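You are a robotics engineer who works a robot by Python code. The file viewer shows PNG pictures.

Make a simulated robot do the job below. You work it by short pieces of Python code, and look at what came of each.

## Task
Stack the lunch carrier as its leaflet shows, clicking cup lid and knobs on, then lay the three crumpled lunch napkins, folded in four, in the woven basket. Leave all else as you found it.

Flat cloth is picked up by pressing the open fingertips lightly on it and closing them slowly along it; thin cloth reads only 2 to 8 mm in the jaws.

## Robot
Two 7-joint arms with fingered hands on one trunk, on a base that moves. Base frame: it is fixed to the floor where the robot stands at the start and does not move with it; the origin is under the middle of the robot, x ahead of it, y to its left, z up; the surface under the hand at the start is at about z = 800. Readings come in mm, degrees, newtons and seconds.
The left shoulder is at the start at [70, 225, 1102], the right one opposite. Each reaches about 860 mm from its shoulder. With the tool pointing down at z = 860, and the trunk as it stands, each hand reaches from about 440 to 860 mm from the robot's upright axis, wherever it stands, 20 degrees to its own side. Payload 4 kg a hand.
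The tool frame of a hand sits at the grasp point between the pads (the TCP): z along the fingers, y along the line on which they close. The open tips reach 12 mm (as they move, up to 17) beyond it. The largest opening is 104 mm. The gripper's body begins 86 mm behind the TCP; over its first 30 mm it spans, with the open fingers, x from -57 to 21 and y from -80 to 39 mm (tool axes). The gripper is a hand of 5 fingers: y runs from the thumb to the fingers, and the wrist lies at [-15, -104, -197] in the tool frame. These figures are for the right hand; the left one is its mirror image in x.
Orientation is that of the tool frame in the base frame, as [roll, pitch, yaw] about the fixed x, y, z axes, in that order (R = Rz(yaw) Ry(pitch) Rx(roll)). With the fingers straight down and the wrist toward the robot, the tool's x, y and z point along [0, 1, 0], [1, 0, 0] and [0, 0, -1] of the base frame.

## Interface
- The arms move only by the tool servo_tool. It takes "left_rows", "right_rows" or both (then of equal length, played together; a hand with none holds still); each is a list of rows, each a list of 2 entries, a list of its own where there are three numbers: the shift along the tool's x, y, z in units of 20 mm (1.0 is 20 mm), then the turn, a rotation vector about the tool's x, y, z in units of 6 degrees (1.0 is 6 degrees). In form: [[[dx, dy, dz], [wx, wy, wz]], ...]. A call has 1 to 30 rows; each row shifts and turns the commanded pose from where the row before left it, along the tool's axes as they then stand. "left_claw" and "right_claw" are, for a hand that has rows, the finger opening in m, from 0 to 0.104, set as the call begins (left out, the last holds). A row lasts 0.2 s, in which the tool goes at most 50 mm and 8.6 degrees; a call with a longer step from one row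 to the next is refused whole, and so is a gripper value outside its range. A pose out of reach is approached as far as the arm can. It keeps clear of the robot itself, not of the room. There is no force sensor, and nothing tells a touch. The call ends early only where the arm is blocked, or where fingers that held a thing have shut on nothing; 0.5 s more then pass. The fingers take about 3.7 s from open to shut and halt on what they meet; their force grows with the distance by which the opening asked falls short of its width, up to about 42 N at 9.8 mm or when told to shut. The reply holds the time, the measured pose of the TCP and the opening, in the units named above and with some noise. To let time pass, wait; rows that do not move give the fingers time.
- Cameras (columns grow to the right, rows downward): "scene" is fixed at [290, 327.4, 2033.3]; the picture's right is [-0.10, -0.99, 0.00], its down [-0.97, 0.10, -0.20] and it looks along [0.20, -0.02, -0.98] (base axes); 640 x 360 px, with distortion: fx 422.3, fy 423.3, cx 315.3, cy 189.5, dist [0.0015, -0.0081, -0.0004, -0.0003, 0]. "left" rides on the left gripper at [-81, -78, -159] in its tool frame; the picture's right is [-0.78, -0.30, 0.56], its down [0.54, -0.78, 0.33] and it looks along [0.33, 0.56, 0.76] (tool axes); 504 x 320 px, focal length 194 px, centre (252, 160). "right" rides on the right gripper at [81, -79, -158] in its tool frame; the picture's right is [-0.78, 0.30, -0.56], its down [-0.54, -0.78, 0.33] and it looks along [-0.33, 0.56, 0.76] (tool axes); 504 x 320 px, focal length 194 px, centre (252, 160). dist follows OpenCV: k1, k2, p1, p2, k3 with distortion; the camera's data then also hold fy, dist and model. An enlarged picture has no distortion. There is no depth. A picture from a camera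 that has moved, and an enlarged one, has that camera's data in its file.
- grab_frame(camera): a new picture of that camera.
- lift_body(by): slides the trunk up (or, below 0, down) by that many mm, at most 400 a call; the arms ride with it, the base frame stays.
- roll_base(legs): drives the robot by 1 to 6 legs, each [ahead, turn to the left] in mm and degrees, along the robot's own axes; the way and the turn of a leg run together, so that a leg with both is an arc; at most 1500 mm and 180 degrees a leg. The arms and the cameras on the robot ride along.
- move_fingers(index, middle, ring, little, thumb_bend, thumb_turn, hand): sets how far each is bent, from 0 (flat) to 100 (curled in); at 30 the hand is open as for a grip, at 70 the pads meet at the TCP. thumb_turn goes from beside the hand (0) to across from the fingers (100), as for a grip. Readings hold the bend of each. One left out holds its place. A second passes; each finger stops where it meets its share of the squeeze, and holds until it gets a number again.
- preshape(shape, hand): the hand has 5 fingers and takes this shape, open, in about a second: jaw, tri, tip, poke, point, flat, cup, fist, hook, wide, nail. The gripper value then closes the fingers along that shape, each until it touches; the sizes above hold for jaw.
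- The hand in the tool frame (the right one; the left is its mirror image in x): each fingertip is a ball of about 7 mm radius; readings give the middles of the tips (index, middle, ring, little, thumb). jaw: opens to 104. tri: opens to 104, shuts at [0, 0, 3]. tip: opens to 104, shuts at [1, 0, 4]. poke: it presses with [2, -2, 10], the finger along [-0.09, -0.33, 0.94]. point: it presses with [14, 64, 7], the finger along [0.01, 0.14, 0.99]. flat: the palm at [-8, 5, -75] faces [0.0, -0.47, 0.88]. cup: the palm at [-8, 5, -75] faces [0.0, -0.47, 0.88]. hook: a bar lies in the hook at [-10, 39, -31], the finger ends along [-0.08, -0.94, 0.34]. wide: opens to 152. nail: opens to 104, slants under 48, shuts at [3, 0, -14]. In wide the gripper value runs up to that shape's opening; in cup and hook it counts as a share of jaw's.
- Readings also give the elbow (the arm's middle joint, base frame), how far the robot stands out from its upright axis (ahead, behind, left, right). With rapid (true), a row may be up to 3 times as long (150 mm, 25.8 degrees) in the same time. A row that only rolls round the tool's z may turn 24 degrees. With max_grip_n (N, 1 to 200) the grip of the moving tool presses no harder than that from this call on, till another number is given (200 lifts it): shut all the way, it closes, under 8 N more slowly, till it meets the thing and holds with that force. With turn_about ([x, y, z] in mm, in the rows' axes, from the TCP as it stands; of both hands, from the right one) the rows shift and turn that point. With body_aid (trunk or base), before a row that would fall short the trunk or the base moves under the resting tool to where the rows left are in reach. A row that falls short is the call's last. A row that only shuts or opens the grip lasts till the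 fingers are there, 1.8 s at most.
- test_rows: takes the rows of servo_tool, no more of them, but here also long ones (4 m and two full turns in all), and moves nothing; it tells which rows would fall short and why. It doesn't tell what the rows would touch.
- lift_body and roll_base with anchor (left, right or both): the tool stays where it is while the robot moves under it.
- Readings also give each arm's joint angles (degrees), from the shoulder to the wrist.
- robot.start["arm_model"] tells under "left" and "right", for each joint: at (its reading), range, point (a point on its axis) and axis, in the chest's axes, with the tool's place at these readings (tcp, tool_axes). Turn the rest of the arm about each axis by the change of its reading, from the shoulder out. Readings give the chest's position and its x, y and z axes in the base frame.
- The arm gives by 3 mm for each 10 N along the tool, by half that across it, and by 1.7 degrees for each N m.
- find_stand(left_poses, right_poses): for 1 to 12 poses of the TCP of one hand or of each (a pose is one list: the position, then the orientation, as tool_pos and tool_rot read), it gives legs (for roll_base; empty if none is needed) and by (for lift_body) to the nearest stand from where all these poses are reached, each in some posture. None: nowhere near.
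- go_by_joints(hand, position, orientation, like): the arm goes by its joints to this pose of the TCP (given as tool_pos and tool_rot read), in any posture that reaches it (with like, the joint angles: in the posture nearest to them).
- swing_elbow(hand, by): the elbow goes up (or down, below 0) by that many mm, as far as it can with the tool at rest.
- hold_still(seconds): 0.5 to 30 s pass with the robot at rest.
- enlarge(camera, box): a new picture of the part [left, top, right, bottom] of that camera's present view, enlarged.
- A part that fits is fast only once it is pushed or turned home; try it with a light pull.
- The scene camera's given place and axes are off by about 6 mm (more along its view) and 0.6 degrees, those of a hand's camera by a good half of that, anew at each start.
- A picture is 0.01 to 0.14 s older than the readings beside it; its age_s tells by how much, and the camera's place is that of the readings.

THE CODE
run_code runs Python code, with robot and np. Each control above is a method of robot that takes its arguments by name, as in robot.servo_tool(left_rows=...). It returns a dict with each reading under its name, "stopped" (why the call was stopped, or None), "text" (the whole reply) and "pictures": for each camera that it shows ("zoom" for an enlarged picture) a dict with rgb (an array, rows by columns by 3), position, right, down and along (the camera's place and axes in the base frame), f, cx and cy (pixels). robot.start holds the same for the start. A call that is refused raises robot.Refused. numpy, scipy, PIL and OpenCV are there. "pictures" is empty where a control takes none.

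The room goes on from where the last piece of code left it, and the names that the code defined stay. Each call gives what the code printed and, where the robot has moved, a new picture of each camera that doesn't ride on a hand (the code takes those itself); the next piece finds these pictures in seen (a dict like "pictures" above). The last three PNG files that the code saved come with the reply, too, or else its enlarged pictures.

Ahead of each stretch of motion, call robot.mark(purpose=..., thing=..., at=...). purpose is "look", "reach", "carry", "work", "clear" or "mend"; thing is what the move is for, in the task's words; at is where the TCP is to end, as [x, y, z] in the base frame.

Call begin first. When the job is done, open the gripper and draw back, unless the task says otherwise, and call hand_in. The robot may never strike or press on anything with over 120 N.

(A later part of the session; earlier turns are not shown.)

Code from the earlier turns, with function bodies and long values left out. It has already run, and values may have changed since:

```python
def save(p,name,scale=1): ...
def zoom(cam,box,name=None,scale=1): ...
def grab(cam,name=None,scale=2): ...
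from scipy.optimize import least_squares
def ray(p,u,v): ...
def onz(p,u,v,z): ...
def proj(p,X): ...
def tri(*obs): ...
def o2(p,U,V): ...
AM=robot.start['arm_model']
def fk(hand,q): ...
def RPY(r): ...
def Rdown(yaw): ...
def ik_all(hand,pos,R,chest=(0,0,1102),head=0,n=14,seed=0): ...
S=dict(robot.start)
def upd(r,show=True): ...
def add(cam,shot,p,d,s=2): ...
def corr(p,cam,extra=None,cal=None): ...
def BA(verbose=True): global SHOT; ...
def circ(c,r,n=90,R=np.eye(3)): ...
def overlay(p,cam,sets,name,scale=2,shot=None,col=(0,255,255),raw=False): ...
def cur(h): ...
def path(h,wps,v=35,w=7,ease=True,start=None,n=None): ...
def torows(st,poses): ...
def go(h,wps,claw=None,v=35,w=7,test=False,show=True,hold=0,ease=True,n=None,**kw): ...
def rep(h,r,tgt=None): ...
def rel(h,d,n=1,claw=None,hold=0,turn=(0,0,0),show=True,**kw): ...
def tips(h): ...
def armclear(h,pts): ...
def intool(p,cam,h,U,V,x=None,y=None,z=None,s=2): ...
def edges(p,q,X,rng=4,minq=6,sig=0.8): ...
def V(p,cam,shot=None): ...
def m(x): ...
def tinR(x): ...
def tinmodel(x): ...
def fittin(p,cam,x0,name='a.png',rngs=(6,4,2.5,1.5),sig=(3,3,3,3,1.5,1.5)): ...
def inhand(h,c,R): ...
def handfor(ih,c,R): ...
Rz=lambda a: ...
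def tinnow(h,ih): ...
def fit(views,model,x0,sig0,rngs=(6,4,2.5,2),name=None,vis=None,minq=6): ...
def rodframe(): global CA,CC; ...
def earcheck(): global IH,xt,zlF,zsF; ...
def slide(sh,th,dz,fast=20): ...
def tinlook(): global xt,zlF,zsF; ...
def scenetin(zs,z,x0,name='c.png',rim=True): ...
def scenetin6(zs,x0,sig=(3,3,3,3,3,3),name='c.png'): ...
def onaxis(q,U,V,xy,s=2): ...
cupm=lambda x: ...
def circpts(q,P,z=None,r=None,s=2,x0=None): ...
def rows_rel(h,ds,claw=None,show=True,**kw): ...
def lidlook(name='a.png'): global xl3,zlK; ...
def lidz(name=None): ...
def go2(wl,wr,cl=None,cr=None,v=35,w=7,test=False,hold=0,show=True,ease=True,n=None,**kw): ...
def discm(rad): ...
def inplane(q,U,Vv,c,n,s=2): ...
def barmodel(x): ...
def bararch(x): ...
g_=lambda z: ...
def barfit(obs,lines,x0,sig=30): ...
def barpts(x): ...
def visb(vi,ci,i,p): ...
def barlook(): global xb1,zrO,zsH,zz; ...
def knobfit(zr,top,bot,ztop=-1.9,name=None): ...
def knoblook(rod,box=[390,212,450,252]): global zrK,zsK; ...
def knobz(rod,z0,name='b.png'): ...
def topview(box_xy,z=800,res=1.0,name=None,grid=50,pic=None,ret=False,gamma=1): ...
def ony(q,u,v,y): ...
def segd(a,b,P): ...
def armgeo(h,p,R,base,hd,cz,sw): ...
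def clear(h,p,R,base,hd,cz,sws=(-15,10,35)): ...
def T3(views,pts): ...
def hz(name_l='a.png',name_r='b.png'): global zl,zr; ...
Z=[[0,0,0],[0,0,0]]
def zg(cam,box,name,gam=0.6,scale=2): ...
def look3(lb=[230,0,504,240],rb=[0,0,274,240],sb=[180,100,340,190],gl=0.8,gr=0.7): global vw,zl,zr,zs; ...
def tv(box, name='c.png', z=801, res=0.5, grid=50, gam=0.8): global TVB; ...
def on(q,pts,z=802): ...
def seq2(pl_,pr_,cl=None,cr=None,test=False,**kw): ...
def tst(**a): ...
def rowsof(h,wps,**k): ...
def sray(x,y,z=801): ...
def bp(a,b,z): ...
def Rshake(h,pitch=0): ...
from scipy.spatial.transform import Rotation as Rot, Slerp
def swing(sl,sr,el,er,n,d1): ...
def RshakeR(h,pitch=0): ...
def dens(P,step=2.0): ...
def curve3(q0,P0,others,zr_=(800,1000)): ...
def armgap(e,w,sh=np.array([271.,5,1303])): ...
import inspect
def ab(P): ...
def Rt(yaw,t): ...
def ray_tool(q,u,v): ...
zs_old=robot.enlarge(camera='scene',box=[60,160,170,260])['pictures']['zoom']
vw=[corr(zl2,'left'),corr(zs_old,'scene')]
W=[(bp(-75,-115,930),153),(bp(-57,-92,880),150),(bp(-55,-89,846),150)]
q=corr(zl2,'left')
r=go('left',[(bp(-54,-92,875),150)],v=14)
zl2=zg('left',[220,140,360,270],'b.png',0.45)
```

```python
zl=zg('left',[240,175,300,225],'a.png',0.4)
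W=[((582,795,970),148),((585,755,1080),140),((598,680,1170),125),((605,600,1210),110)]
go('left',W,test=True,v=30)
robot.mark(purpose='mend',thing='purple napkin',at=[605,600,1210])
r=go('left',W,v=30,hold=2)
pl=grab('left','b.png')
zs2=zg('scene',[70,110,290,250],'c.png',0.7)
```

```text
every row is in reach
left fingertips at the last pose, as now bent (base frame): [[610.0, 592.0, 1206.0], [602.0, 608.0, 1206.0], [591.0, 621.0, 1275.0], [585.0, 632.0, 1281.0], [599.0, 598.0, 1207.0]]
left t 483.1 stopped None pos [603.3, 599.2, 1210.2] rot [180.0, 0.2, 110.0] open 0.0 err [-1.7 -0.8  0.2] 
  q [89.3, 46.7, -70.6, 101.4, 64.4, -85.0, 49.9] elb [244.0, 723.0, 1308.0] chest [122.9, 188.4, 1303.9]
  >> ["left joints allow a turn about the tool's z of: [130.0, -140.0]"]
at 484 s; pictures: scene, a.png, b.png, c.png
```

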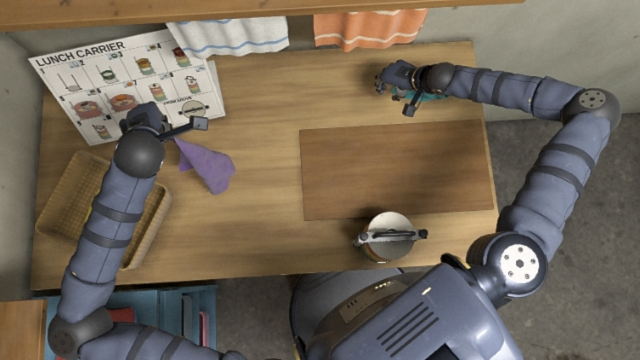

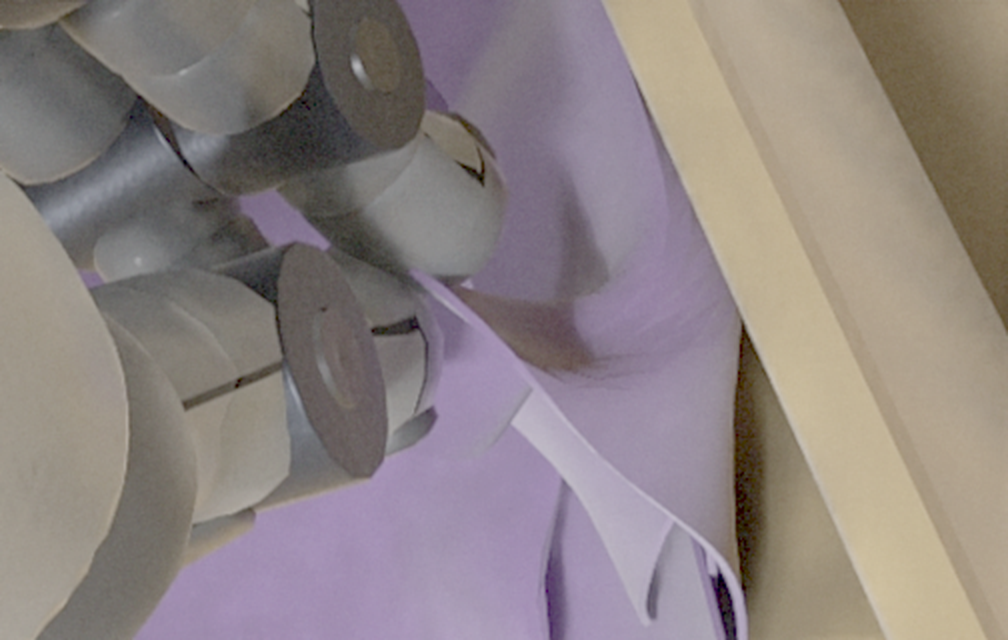

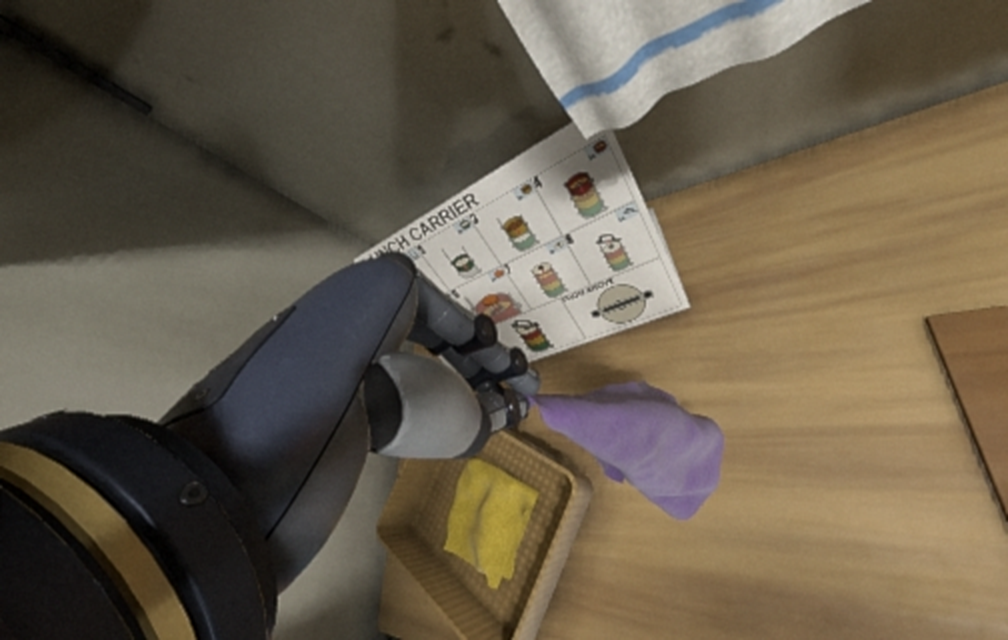

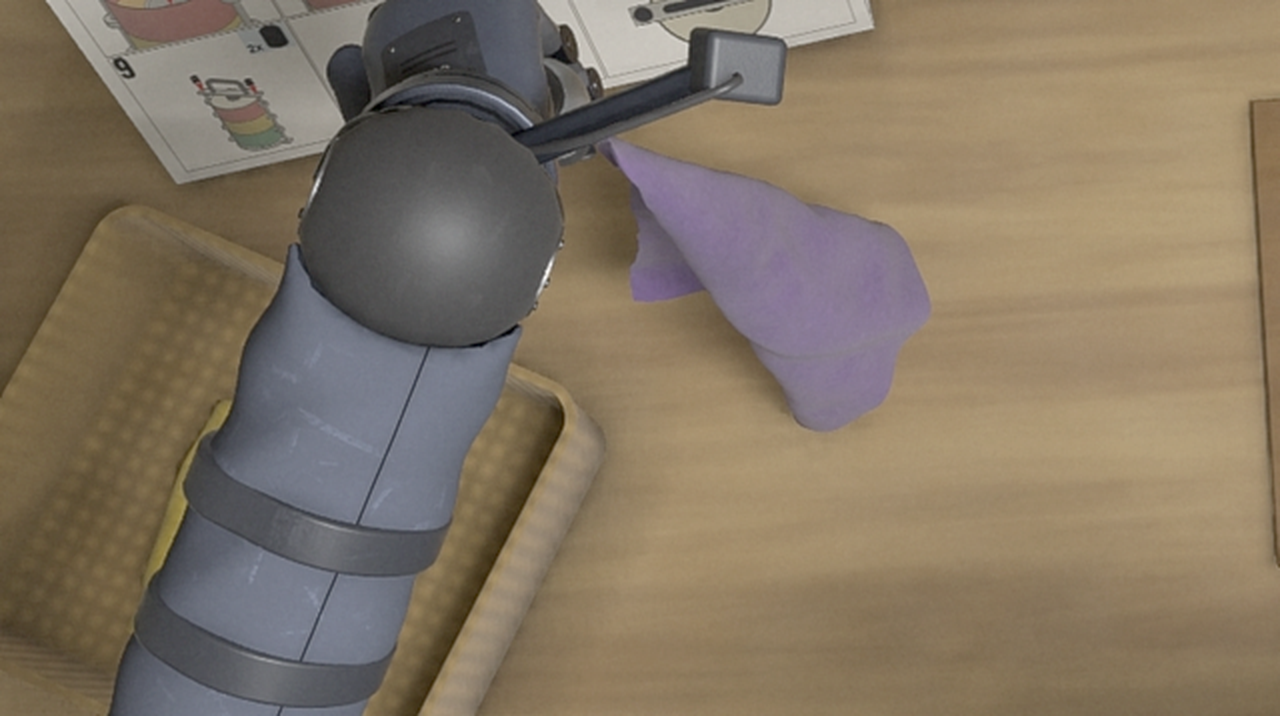

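```python
zl=zg('left',[255,170,375,275],'a.png',0.7)
zs=zg('scene',[165,125,245,200],'c.png',0.8)
pr=grab('right','b.png')
vw=[corr(zl,'left'),corr(zs,'scene')]
```

```text
at 487 s; pictures: a.png, c.png, b.png
```

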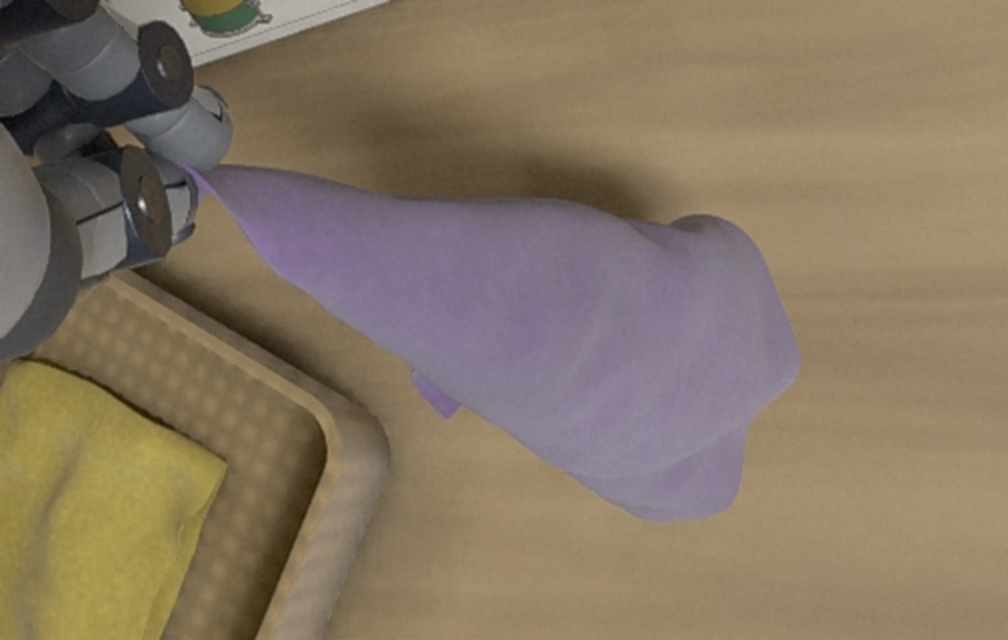

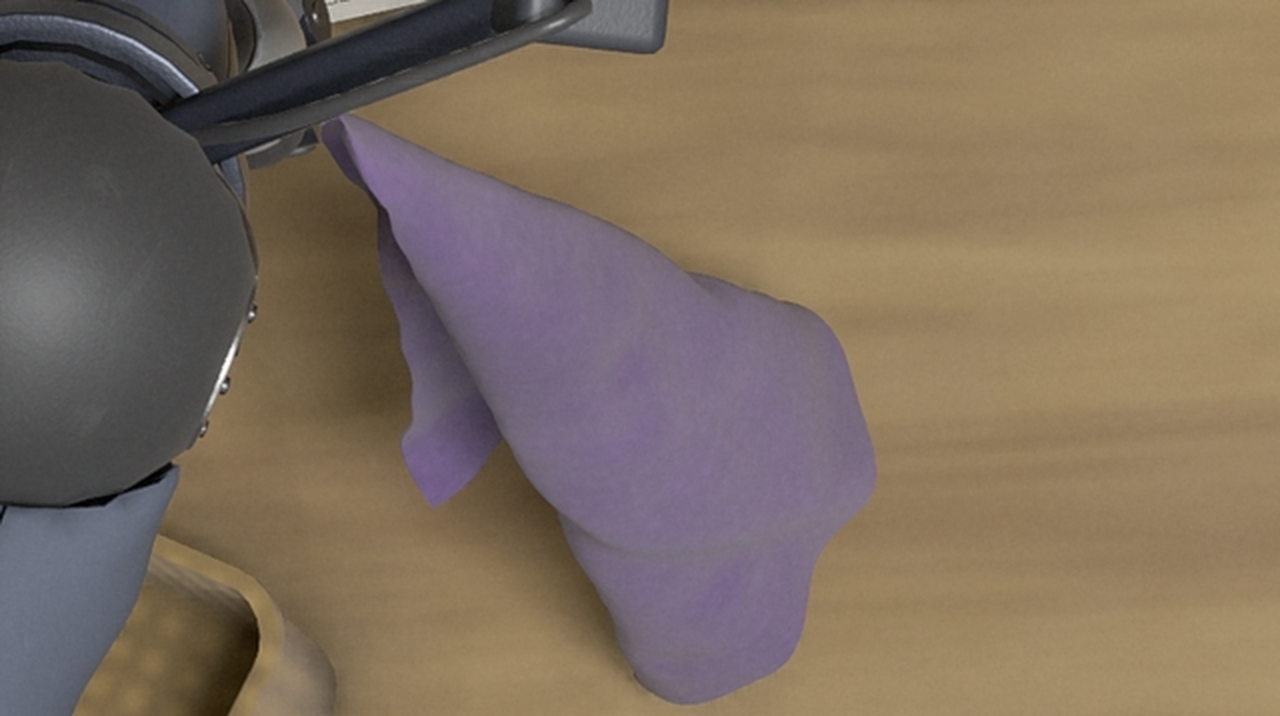

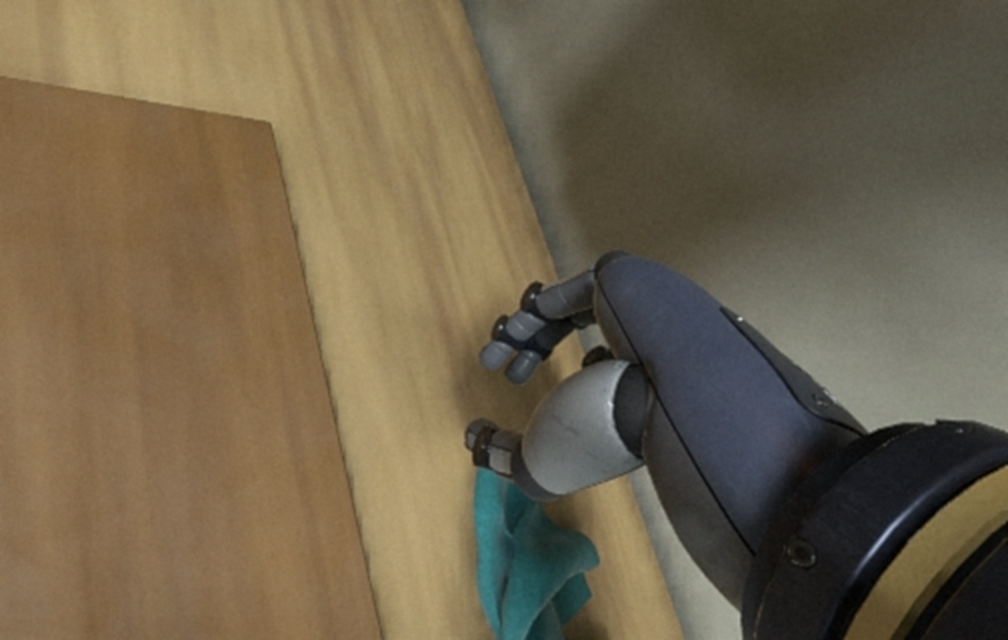

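```python
for nm,a,b in [('corner',(448,417),(435,505)),('kink',(412,375),(403,443)),('bulge',(798,365),(876,478)),('bottom',(690,520),(720,700))]:
    X,e=T3(vw,[a,b]); print(nm,X,np.round(e,1))
print(S['clock'])
```

```text
corner [571.9 637.7 966. ] [2. 2.]
kink [583.6 639.2 989. ] [1.4 1.4]
bulge [589.1 538.3 878.1] [1.8 1.8]
bottom [537.4 592.7 838.9] [2.1 2.1]
483.1
at 487 s; pictures: none, as the robot has not moved
```

```python
wl=[((585,570,1215),150),((565,545,1215),195)]
wr=[((690,210,975),120),((590,330,990),RshakeR(100,68)),((530,400,990),RshakeR(72,55))]
go2(wl,wr,test=True,v=30)
for h,w in (('left',wl),('right',wr)):
    p,R=w[-1]; R=Rdown(R) if np.isscalar(R) else R
    o=ik_all(h,p,R,chest=S['chest position'],head=21.8,n=8)
    for k in o[:4]: print(h,k[0],k[1],np.round(k[2]),np.round(k[3]),np.round(k[4]))
```

```text
every row is in reach
left fingertips at the last pose, as now bent (base frame): [[574.0, 549.0, 1210.0], [556.0, 545.0, 1210.0], [542.0, 534.0, 1279.0], [531.0, 529.0, 1285.0], [566.0, 541.0, 1211.0]]
right fingertips at the last pose, as now bent (base frame): [[551.0, 403.0, 993.0], [547.0, 389.0, 984.0], [507.0, 352.0, 1022.0], [501.0, 340.0, 1021.0], [511.0, 407.0, 989.0]]
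left 0.0 15.5 [ 129.   15. -127.   89.  106.  -99.  139.] [ 317.  586. 1498.] [ 578.  440. 1412.]
left 0.0 15.5 [ 129.   15. -127.   89.  106.  -99.  139.] [ 317.  586. 1498.] [ 578.  440. 1412.]
left 0.0 15.5 [ 129.   15. -127.   89.  106.  -99.  139.] [ 317.  586. 1498.] [ 578.  440. 1412.]
left 0.0 15.5 [ 129.   15. -127.   89.  106.  -99.  139.] [ 317.  586. 1498.] [ 578.  440. 1412.]
right 0.0 21.8 [ 12.  -1. -52. 117. -30. -93.  95.] [337.  52. 983.] [ 392.  313. 1143.]
right 0.1 21.2 [ 12.   0. -52. 117. -30. -94.  96.] [343.  50. 984.] [ 392.  313. 1143.]
right 0.0 20.4 [  9.  -3. -50. 117. -32. -91.  92.] [321.  57. 981.] [ 392.  313. 1143.]
right 0.2 20.2 [ 14.   1. -54. 117. -28. -95.  98.] [353.  47. 986.] [ 392.  313. 1143.]
at 487 s; pictures: scene
```

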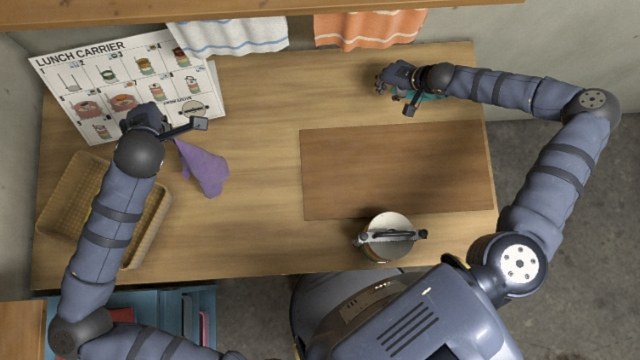

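```python
zl=zg('left',[255,170,375,275],'a.png',0.7)
zs=zg('scene',[165,125,245,200],'c.png',0.8)
vw=[corr(zl,'left'),corr(zs,'scene')]
def ik_near(hand,pos,R,q0=None,zel=None):
    Rc=Rot.from_euler('z',S['robot x, y, heading'][2],degrees=True).as_matrix();ch=np.array(S['chest position'])
    R=Rdown(R) if np.isscalar(R) else R
    p=Rc.T@(np.array(pos,float)-ch);Rl=Rc.T@R;rg=np.array(AM[hand]['range'])
    q0=np.array(S[hand+'_joint angles'] if q0 is None else q0,float)
    def f(q):
        a,b,J=fk(hand,q)
        return np.r_[a-p,Rot.from_matrix(b.T@Rl).as_rotvec()*300,0.3*(J[3][2]+ch[2]-zel)]
    s=least_squares(f,np.clip(q0,rg[:,0]+1,rg[:,1]-1),bounds=(rg[:,0],rg[:,1]))
    P=fk(hand,s.x)[2]@Rc.T+ch
    return round(np.linalg.norm(s.fun[:6]),1),np.round(s.x),np.round(P[3]),np.round(P[5])
for p,h,pt in [((530,400,990),72,55),((560,470,960),72,55),((560,470,960),90,55),((600,470,960),80,55),((600,470,960),60,60),((620,500,950),115,53)]:
    for zel in(1150,1220): print(p,h,pt,zel,ik_near('right',p,RshakeR(h,pt),q0=[75,12,-100,105,35,-85,100],zel=zel))
```

```text
(530, 400, 990) 72 55 1150 (np.float64(0.0), array([  62.,   15.,  -97.,  117.,   12., -103.,  150.]), array([ 560.,   52., 1150.]), array([ 392.,  313., 1143.]))
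(530, 400, 990) 72 55 1220 (np.float64(0.0), array([  76.,   11., -110.,  117.,   23.,  -98.,  165.]), array([ 582.,   80., 1220.]), array([ 392.,  313., 1143.]))
(560, 470, 960) 72 55 1150 (np.float64(0.0), array([ 63.,   6., -97.,  98.,  13., -93., 148.]), array([ 548.,  101., 1150.]), array([ 422.,  383., 1113.]))
(560, 470, 960) 72 55 1220 (np.float64(0.0), array([  77.,    2., -111.,   98.,   25.,  -88.,  163.]), array([ 566.,  129., 1220.]), array([ 422.,  383., 1113.]))
(560, 470, 960) 90 55 1150 (np.float64(0.0), array([ 62.,  14., -95., 103.,  12., -76., 134.]), array([ 560.,   54., 1150.]), array([ 456.,  345., 1113.]))
(560, 470, 960) 90 55 1220 (np.float64(0.0), array([  76.,   11., -111.,  103.,   19.,  -72.,  149.]), array([ 582.,   82., 1220.]), array([ 456.,  345., 1113.]))
(600, 470, 960) 80 55 1150 (np.float64(0.0), array([ 62.,  12., -93.,  97.,  12., -80., 138.]), array([ 557.,   67., 1150.]), array([ 475.,  365., 1113.]))
(600, 470, 960) 80 55 1220 (np.float64(0.0), array([  76.,    9., -109.,   97.,   22.,  -76.,  152.]), array([ 579.,   92., 1220.]), array([ 475.,  365., 1113.]))
(600, 470, 960) 60 60 1150 (np.float64(0.0), array([ 62.,   1., -92.,  87.,  18., -99., 147.]), array([ 537.,  128., 1150.]), array([ 454.,  426., 1123.]))
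(600, 470, 960) 60 60 1220 (np.float64(0.0), array([  76.,   -1., -107.,   87.,   34.,  -92.,  160.]), array([ 557.,  149., 1220.]), array([ 454.,  426., 1123.]))
(620, 500, 950) 115 53 1150 (np.float64(0.0), array([ 61.,  18., -87.,  85.,  30., -40.,  95.]), array([ 563.,   32., 1150.]), array([ 581.,  337., 1098.]))
(620, 500, 950) 115 53 1220 (np.float64(0.0), array([  76.,   16., -108.,   85.,   28.,  -32.,  118.]), array([ 588.,   52., 1220.]), array([ 581.,  337., 1098.]))
at 487 s; pictures: a.png, c.png
```

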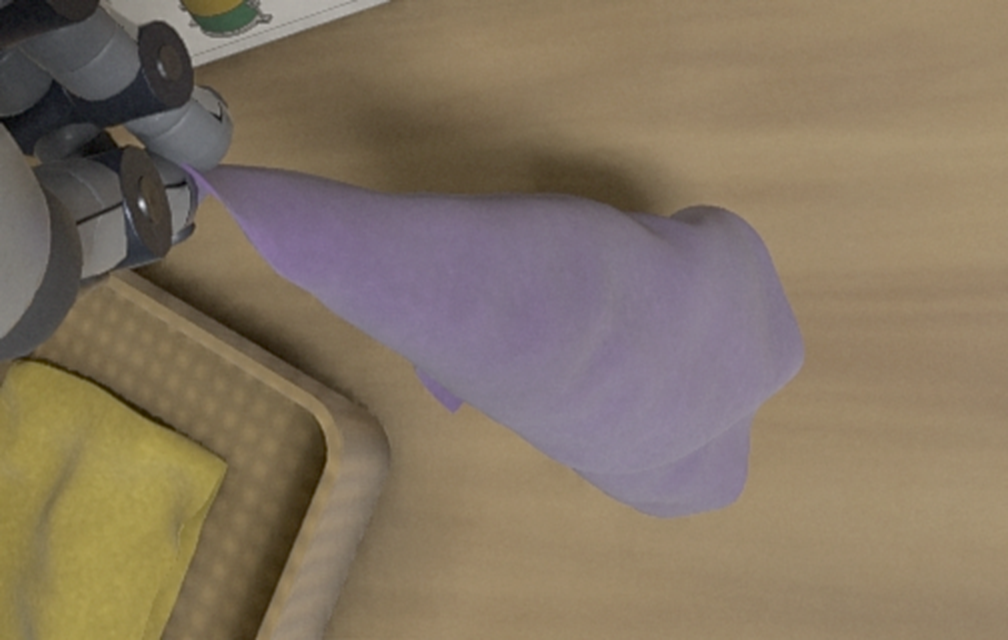

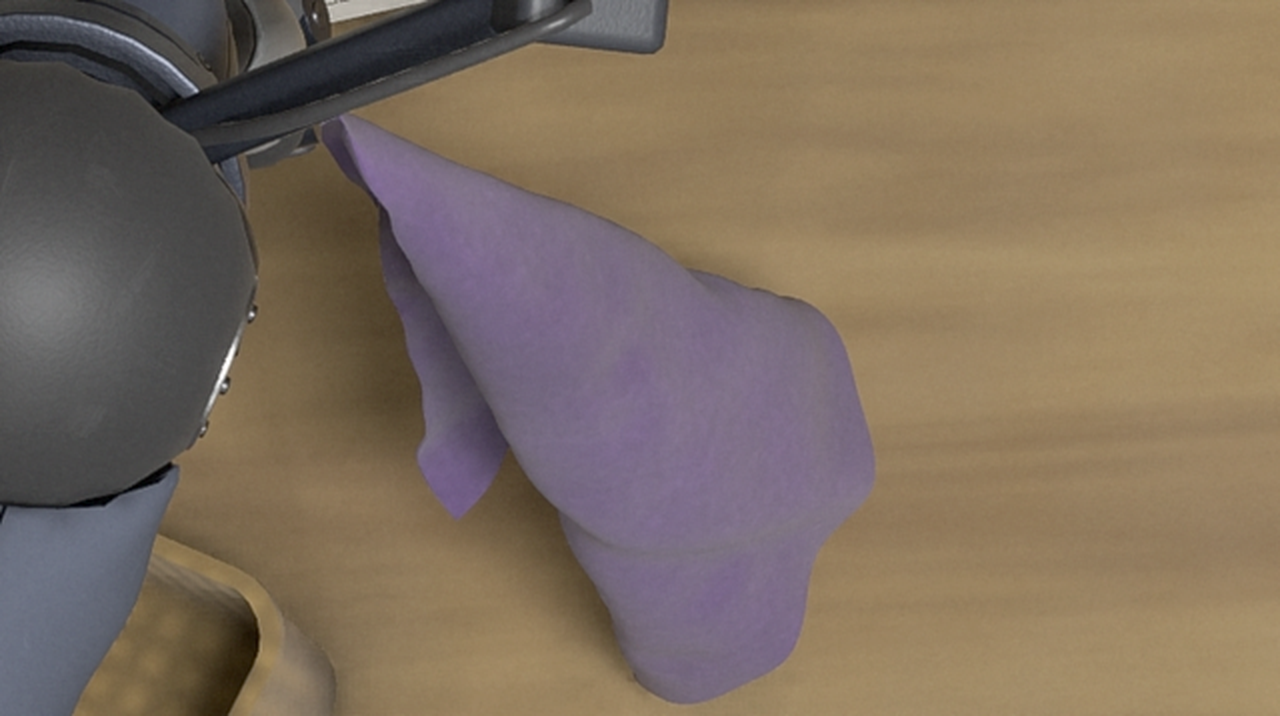

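```python
wl=[((575,585,1222),150),((546,565,1218),198)]
wr=[((690,210,975),122),((595,325,995),RshakeR(108,72)),((535,410,1000),RshakeR(96,58))]
go2(wl,wr,test=True,v=30,w=6)
robot.mark(purpose='reach',thing='purple napkin',at=[535,410,1000])
r=go2(wl,wr,v=30,w=6,hold=4)
pl=grab('left','a.png');pr=grab('right','b.png')
zs=zg('scene',[150,120,300,230],'c.png',0.8)
```

```text
every row is in reach
left fingertips at the last pose, as now bent (base frame): [[554.0, 569.0, 1213.0], [537.0, 564.0, 1213.0], [524.0, 553.0, 1282.0], [513.0, 547.0, 1288.0], [547.0, 561.0, 1214.0]]
right fingertips at the last pose, as now bent (base frame): [[553.0, 422.0, 1002.0], [555.0, 407.0, 994.0], [533.0, 359.0, 1034.0], [533.0, 346.0, 1034.0], [515.0, 409.0, 998.0]]
left t 491.2 stopped None pos [546.3, 564.7, 1217.2] rot [179.8, 0.4, -162.1] open 0.0 err [ 0.3 -0.3 -0.8] 
  q [121.0, 24.5, -113.5, 92.2, 96.3, -111.1, 143.5] elb [309.0, 634.0, 1455.0] chest [122.8, 188.6, 1303.4]
  >> ["left joints allow a turn about the tool's z of: [290.0, -50.0]", "right joints allow a turn about the tool's z of: [80.0, -360.0]"]
right t 491.2 stopped None pos [534.6, 410.0, 1001.1] rot [180.0, -31.9, 96.1] open 25.4 err [-0.4  0.   1.1] 
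  q [67.8, 23.8, -96.3, 119.7, 17.7, -79.5, 130.1] elb [579.0, 4.0, 1184.0] chest [122.8, 188.6, 1303.4]
  >> ["left joints allow a turn about the tool's z of: [290.0, -50.0]", "right joints allow a turn about the tool's z of: [80.0, -360.0]"]
at 492 s; pictures: scene, a.png, b.png, c.png
```

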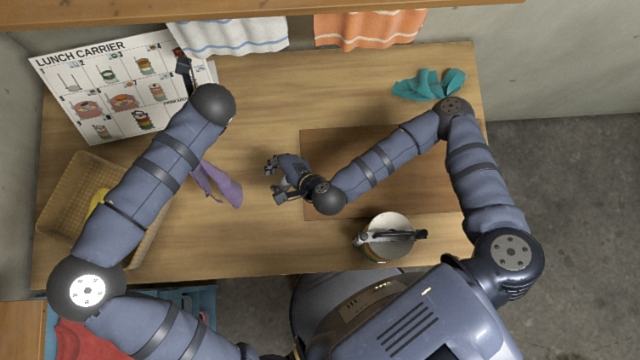

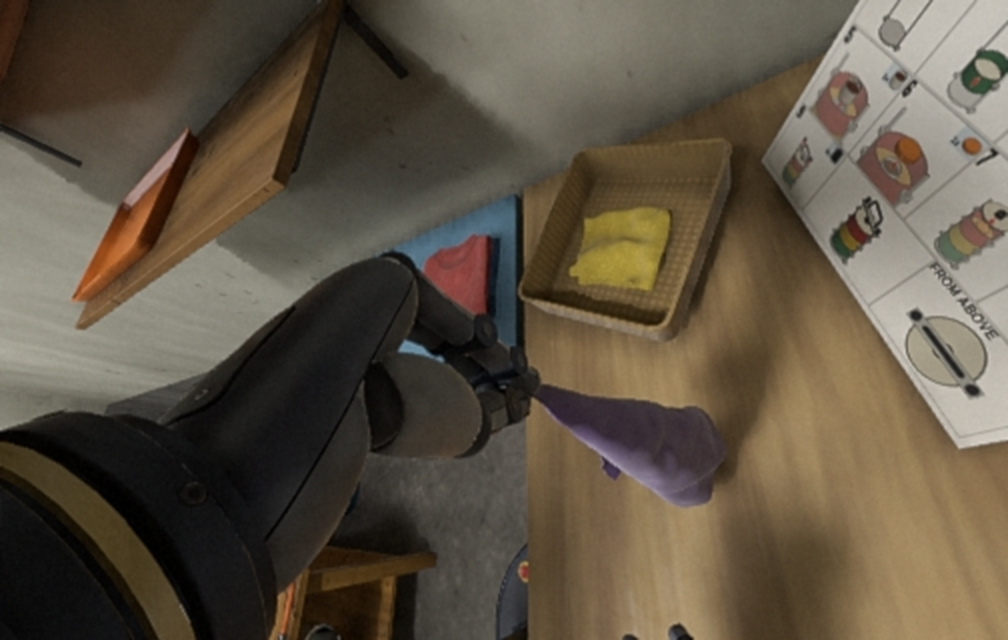

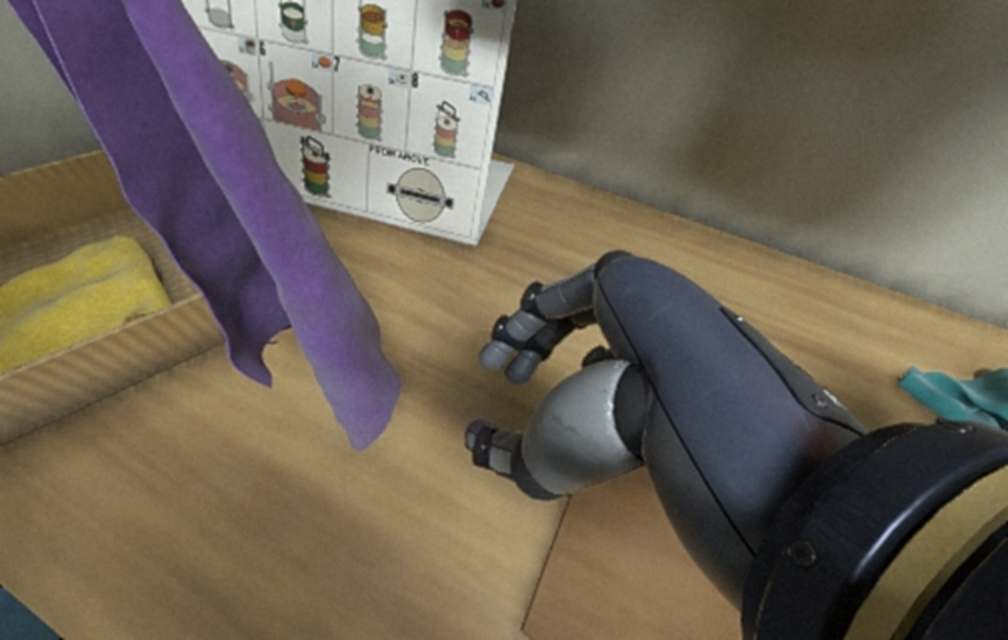

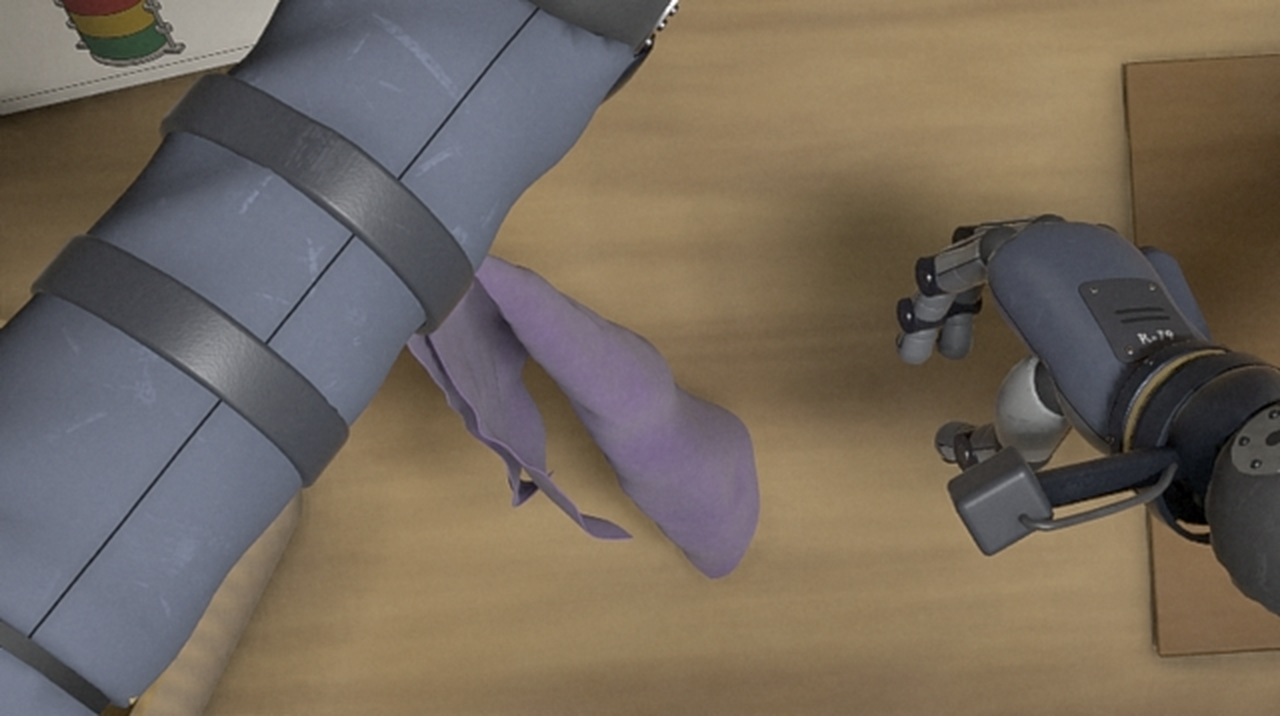

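```python
import time
time.sleep(2.4)
look3(lb=[280,205,340,255],rb=[70,110,190,210],sb=[195,178,240,212],gl=0.6,gr=0.55)
```

```text
at 492 s; pictures: a.png, b.png, c.png
```

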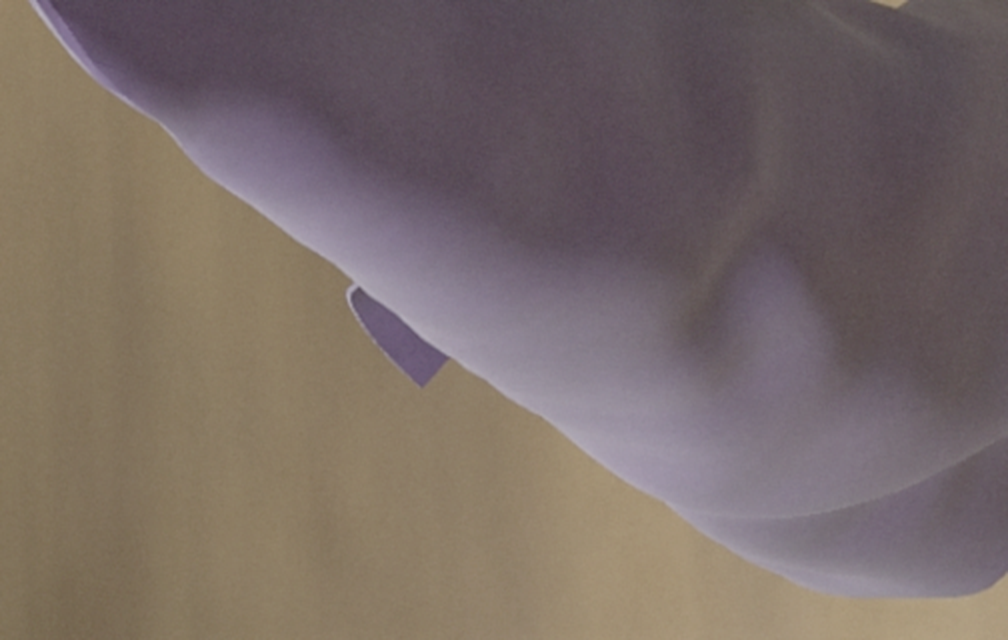

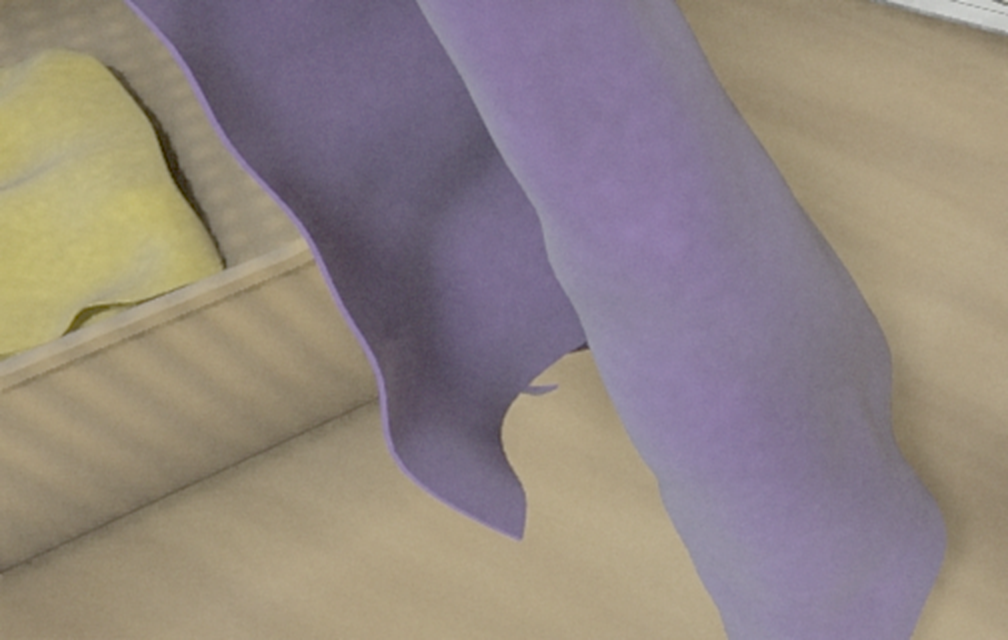

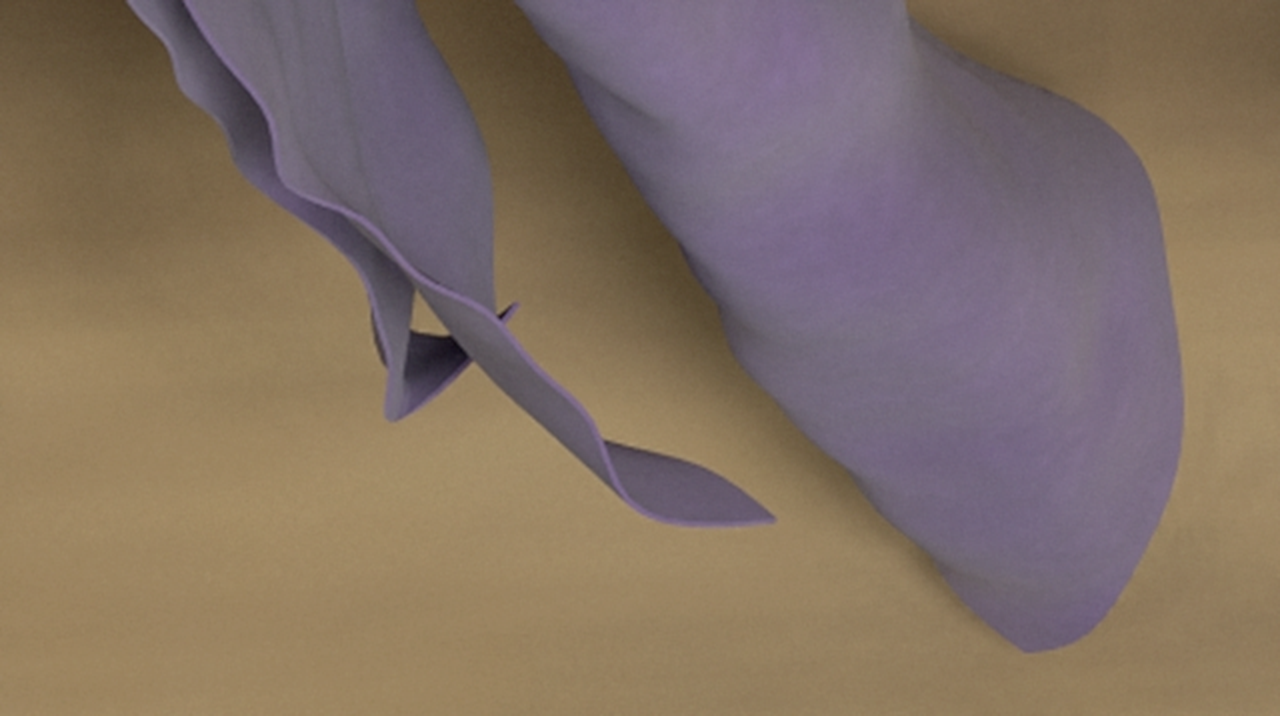

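```python
P={}
for nm,a,b,c in [('corner',(423,387),(521,540),(775,518)),('kink',(348,293),(395,455),(635,505)),('other',None,(557,386),(518,303)),('up',None,(378,370),(598,430)),('up2',None,(300,228),(480,303)),('bottom',None,None,None)]:
    if b is None: continue
    X,e=T3(vw,[a,b,c]); P[nm]=X; print(nm,X,np.round(e,1), np.linalg.norm(X-cur('left')[0]).round())
# lower edge
for b,c in [((525,490),(700,465)),((503,430),(610,442))]:
    print(T3(vw,[None,b,c]))
pr=grab('right');q=corr(pr,'right');print('bottom',T3([q,vw[2]],[(360,448),(1030,652)]))
```

```text
corner [498.8 542.7 956. ] [1.6 1.2 0.7] 266.0
kink [497.7 554.9 980.8] [1.1 1.1 1.1] 242.0
other [533.2 576.7 936.1] [0.2 0.2] 282.0
up [503.6 554.  999.5] [1.2 1.2] 222.0
up2 [ 513.6  561.6 1022.6] [0.4 0.4] 197.0
(array([506.6, 551.7, 954.4]), [0.5, 0.5])
(array([512.1, 561.6, 958. ]), [2.57, 2.57])
bottom (array([515.3, 545.6, 767.6]), [3.51, 3.51])
at 492 s; pictures: none, as the robot has not moved
```

```python
SR=[(418,0),(470,90),(540,220),(550,270),(590,345),(625,420),(660,480),(690,560),(725,635)]
SS=[(518,0),(570,70),(620,160),(680,245),(720,305),(740,360),(800,425),(860,478),(935,565),(1030,652)]
for x in curve3(vw[1],SR,[(vw[2],SS)],(800,1100)): print(x)
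for h,pt in[(85,55),(80,55),(85,50)]:
    for zel in(1130,1190): print(h,pt,zel,ik_near('right',(503,553,964),RshakeR(h,pt),zel=zel))
go('right',[((500,515,1010),RshakeR(86,55)),((503,553,964),RshakeR(85,55))],test=True)
```

```text
([541.0, 548.1, 1050.5], 0.7)
([540.6, 549.2, 1032.5], 1.4)
([539.0, 551.1, 1001.5], 0.8)
([534.8, 550.1, 992.5], 0.9)
([532.9, 550.5, 970.5], 0.7)
([529.6, 550.7, 946.5], 0.7)
([529.2, 554.0, 917.5], 0.4)
([521.8, 550.5, 891.5], 0.8)
([514.7, 545.2, 864.5], 0.4)
85 55 1130 (np.float64(0.0), array([ 58.,  -5., -93.,  89.,   9., -85., 136.]), array([ 511.,  152., 1130.]), array([ 388.,  437., 1117.]))
85 55 1190 (np.float64(0.0), array([  71.,   -7., -105.,   89.,   21.,  -82.,  149.]), array([ 533.,  172., 1190.]), array([ 388.,  437., 1117.]))
80 55 1130 (np.float64(0.0), array([ 58.,  -7., -93.,  87.,   9., -89., 140.]), array([ 504.,  164., 1130.]), array([ 378.,  448., 1117.]))
80 55 1190 (np.float64(0.0), array([  70.,   -9., -105.,   87.,   22.,  -86.,  152.]), array([ 525.,  184., 1190.]), array([ 378.,  448., 1117.]))
85 50 1130 (np.float64(0.0), array([ 58.,  -3., -95.,  91.,   6., -82., 142.]), array([ 517.,  143., 1130.]), array([ 387.,  424., 1105.]))
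85 50 1190 (np.float64(0.0), array([  71.,   -5., -108.,   91.,   16.,  -80.,  155.]), array([ 537.,  166., 1190.]), array([ 387.,  424., 1105.]))
every row is in reach
right fingertips at the last pose, as now bent (base frame): [[524.0, 561.0, 966.0], [522.0, 547.0, 957.0], [492.0, 502.0, 995.0], [489.0, 489.0, 994.0], [484.0, 557.0, 962.0]]
at 492 s; pictures: scene
```

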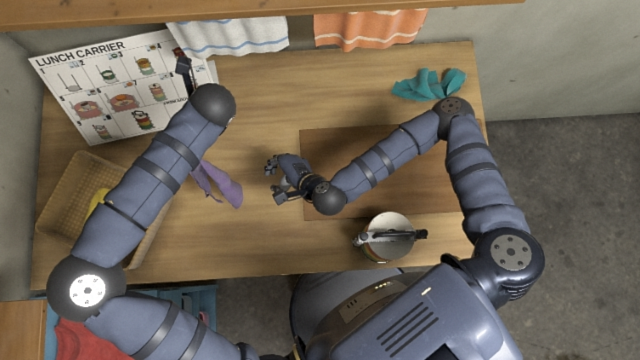

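```python
Rg=RshakeR(86,55); G=np.array([501.5,553,964.])
W=[((506,490,1012),RshakeR(89,56)),(G-25*Rg[:,2],Rg)]
robot.mark(purpose='reach',thing='purple napkin',at=G.tolist())
r=go('right',W,v=22,hold=2)
look3(lb=[270,195,350,265],rb=[190,160,290,250],sb=[195,168,250,212],gl=0.6,gr=0.5)
print(tips('right'))
```

```text
right t 494.2 stopped None pos [501.6, 538.8, 985.2] rot [179.9, -35.2, 86.0] open 25.4 err [1.1 0.1 0.7] 
  q [62.1, -2.4, -94.1, 94.9, 12.7, -87.4, 137.5] elb [528.0, 143.0, 1148.0] chest [122.9, 188.5, 1303.4]
  >> ["right joints allow a turn about the tool's z of: [60.0, -360.0]"]
[[ 521.8  547.1  986.5]
 [ 520.5  532.3  979. ]
 [ 490.4  487.2 1015.9]
 [ 487.5  474.1 1015.6]
 [ 481.1  542.7  983. ]]
at 494 s; pictures: scene, a.png, b.png, c.png
```

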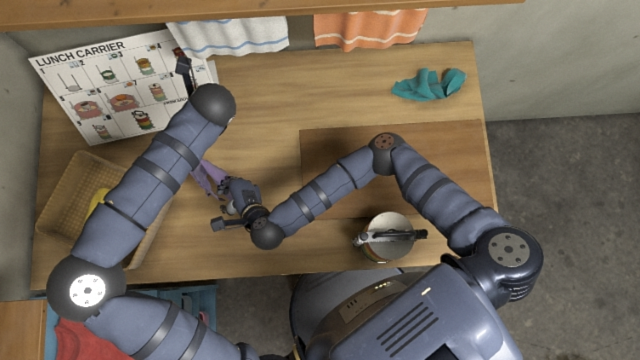

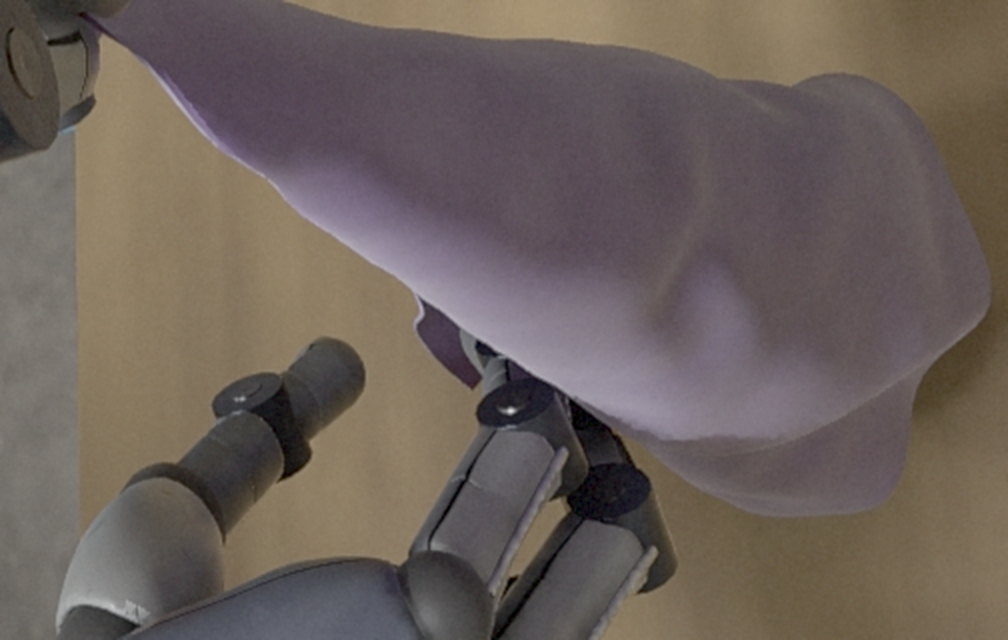

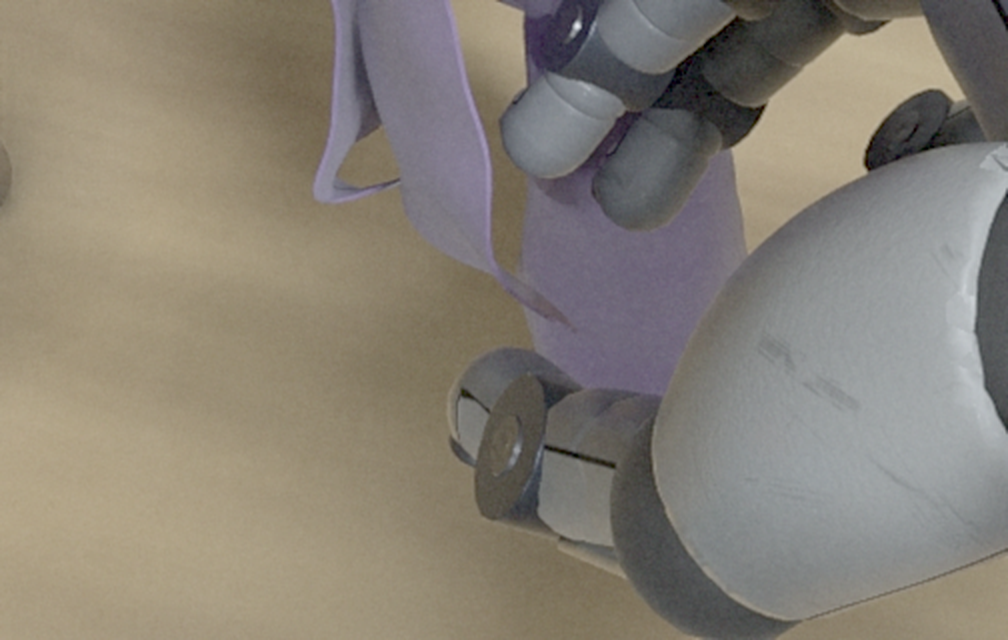

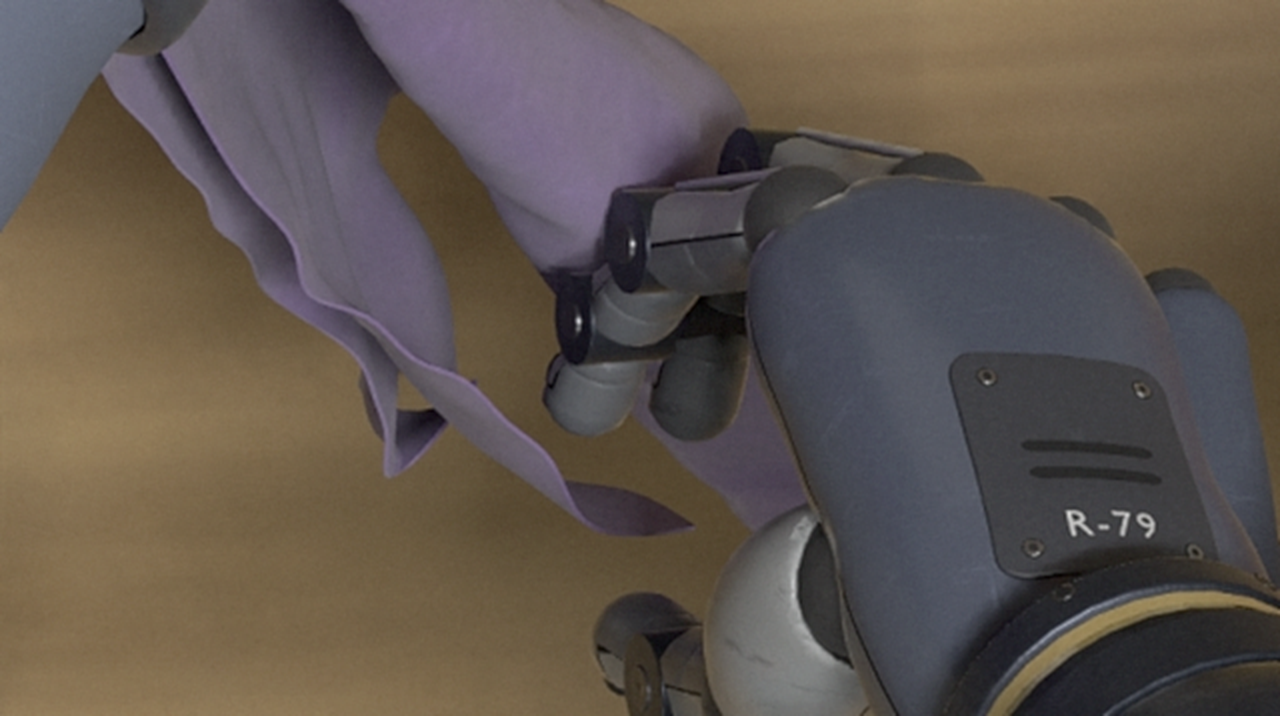

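```python
p0,R0=cur('right')
for nm,a,b,c in [('corner',(474,389),(577,330),(693,526)),('kink',(415,325),(497,278),(590,525)),('up',None,(489,170),(550,458))]:
    X,e=T3(vw,[a,b,c]); P[nm]=X; print(nm,X,np.round(e,1),'tool',np.round(R0.T@(X-p0),1))
X,e=T3(vw,[None,(577,330),(693,526)]);print(X,e,np.round(R0.T@(X-p0),1))
X,e=T3(vw,[(474,389),(577,330),None]);print(X,e,np.round(R0.T@(X-p0),1))
```

```text
corner [504.6 538.3 952.8] [1.2 1.2 0.4] tool [-18.9   3.   26.3]
kink [501.3 550.  975.4] [0.2 0.5 0.4] tool [ 3.5 -1.1 14.4]
up [509.5 552.4 991.3] [0.6 0.6] tool [15.1  6.9  3.2]
[504.5 538.8 952.8] [0.71, 0.71] [-18.5   2.8  26.6]
[504.8 538.3 953.1] [1.16, 1.16] [-18.7   3.2  26.1]
at 494 s; pictures: none, as the robot has not moved
```

```python
G=p0+R0@np.array([-3.5,3,23.5])
robot.mark(purpose='reach',thing='purple napkin',at=G.tolist())
r=go('right',[(G,Rg)],v=9)
zr0=zg('right',[200,165,290,245],'c.png',0.5)
r=robot.servo_tool(right_rows=[Z]*4,right_claw=0.0,max_grip_n=15);upd(r)
zl=zg('left',[270,195,350,265],'a.png',0.6);zr=zg('right',[200,165,290,245],'b.png',0.5)
```

```text
right t 495.5 stopped None pos [505.2, 549.5, 963.4] rot [179.9, -35.1, 86.0] open 25.4 err [-0.2  0.3 -0.6] 
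  q [57.7, -3.7, -92.4, 90.0, 8.6, -84.6, 134.8] elb [513.0, 145.0, 1127.0] chest [122.9, 188.5, 1303.3]
  >> ["right joints allow a turn about the tool's z of: [50.0, -360.0]"]
stopped None t 498.6
left [546.3, 564.7, 1217.2] [179.8, 0.4, -162.1] open 0.0 q [121.0, 24.5, -113.4, 92.2, 96.3, -111.1, 143.5] elb [309.0, 634.0, 1455.0]
right [505.0, 549.4, 963.8] [179.9, -35.2, 86.0] open 0.0 q [57.7, -3.7, -92.4, 90.1, 8.6, -84.6, 134.8] elb [513.0, 145.0, 1127.0]
at 499 s; pictures: scene, c.png, a.png, b.png
```

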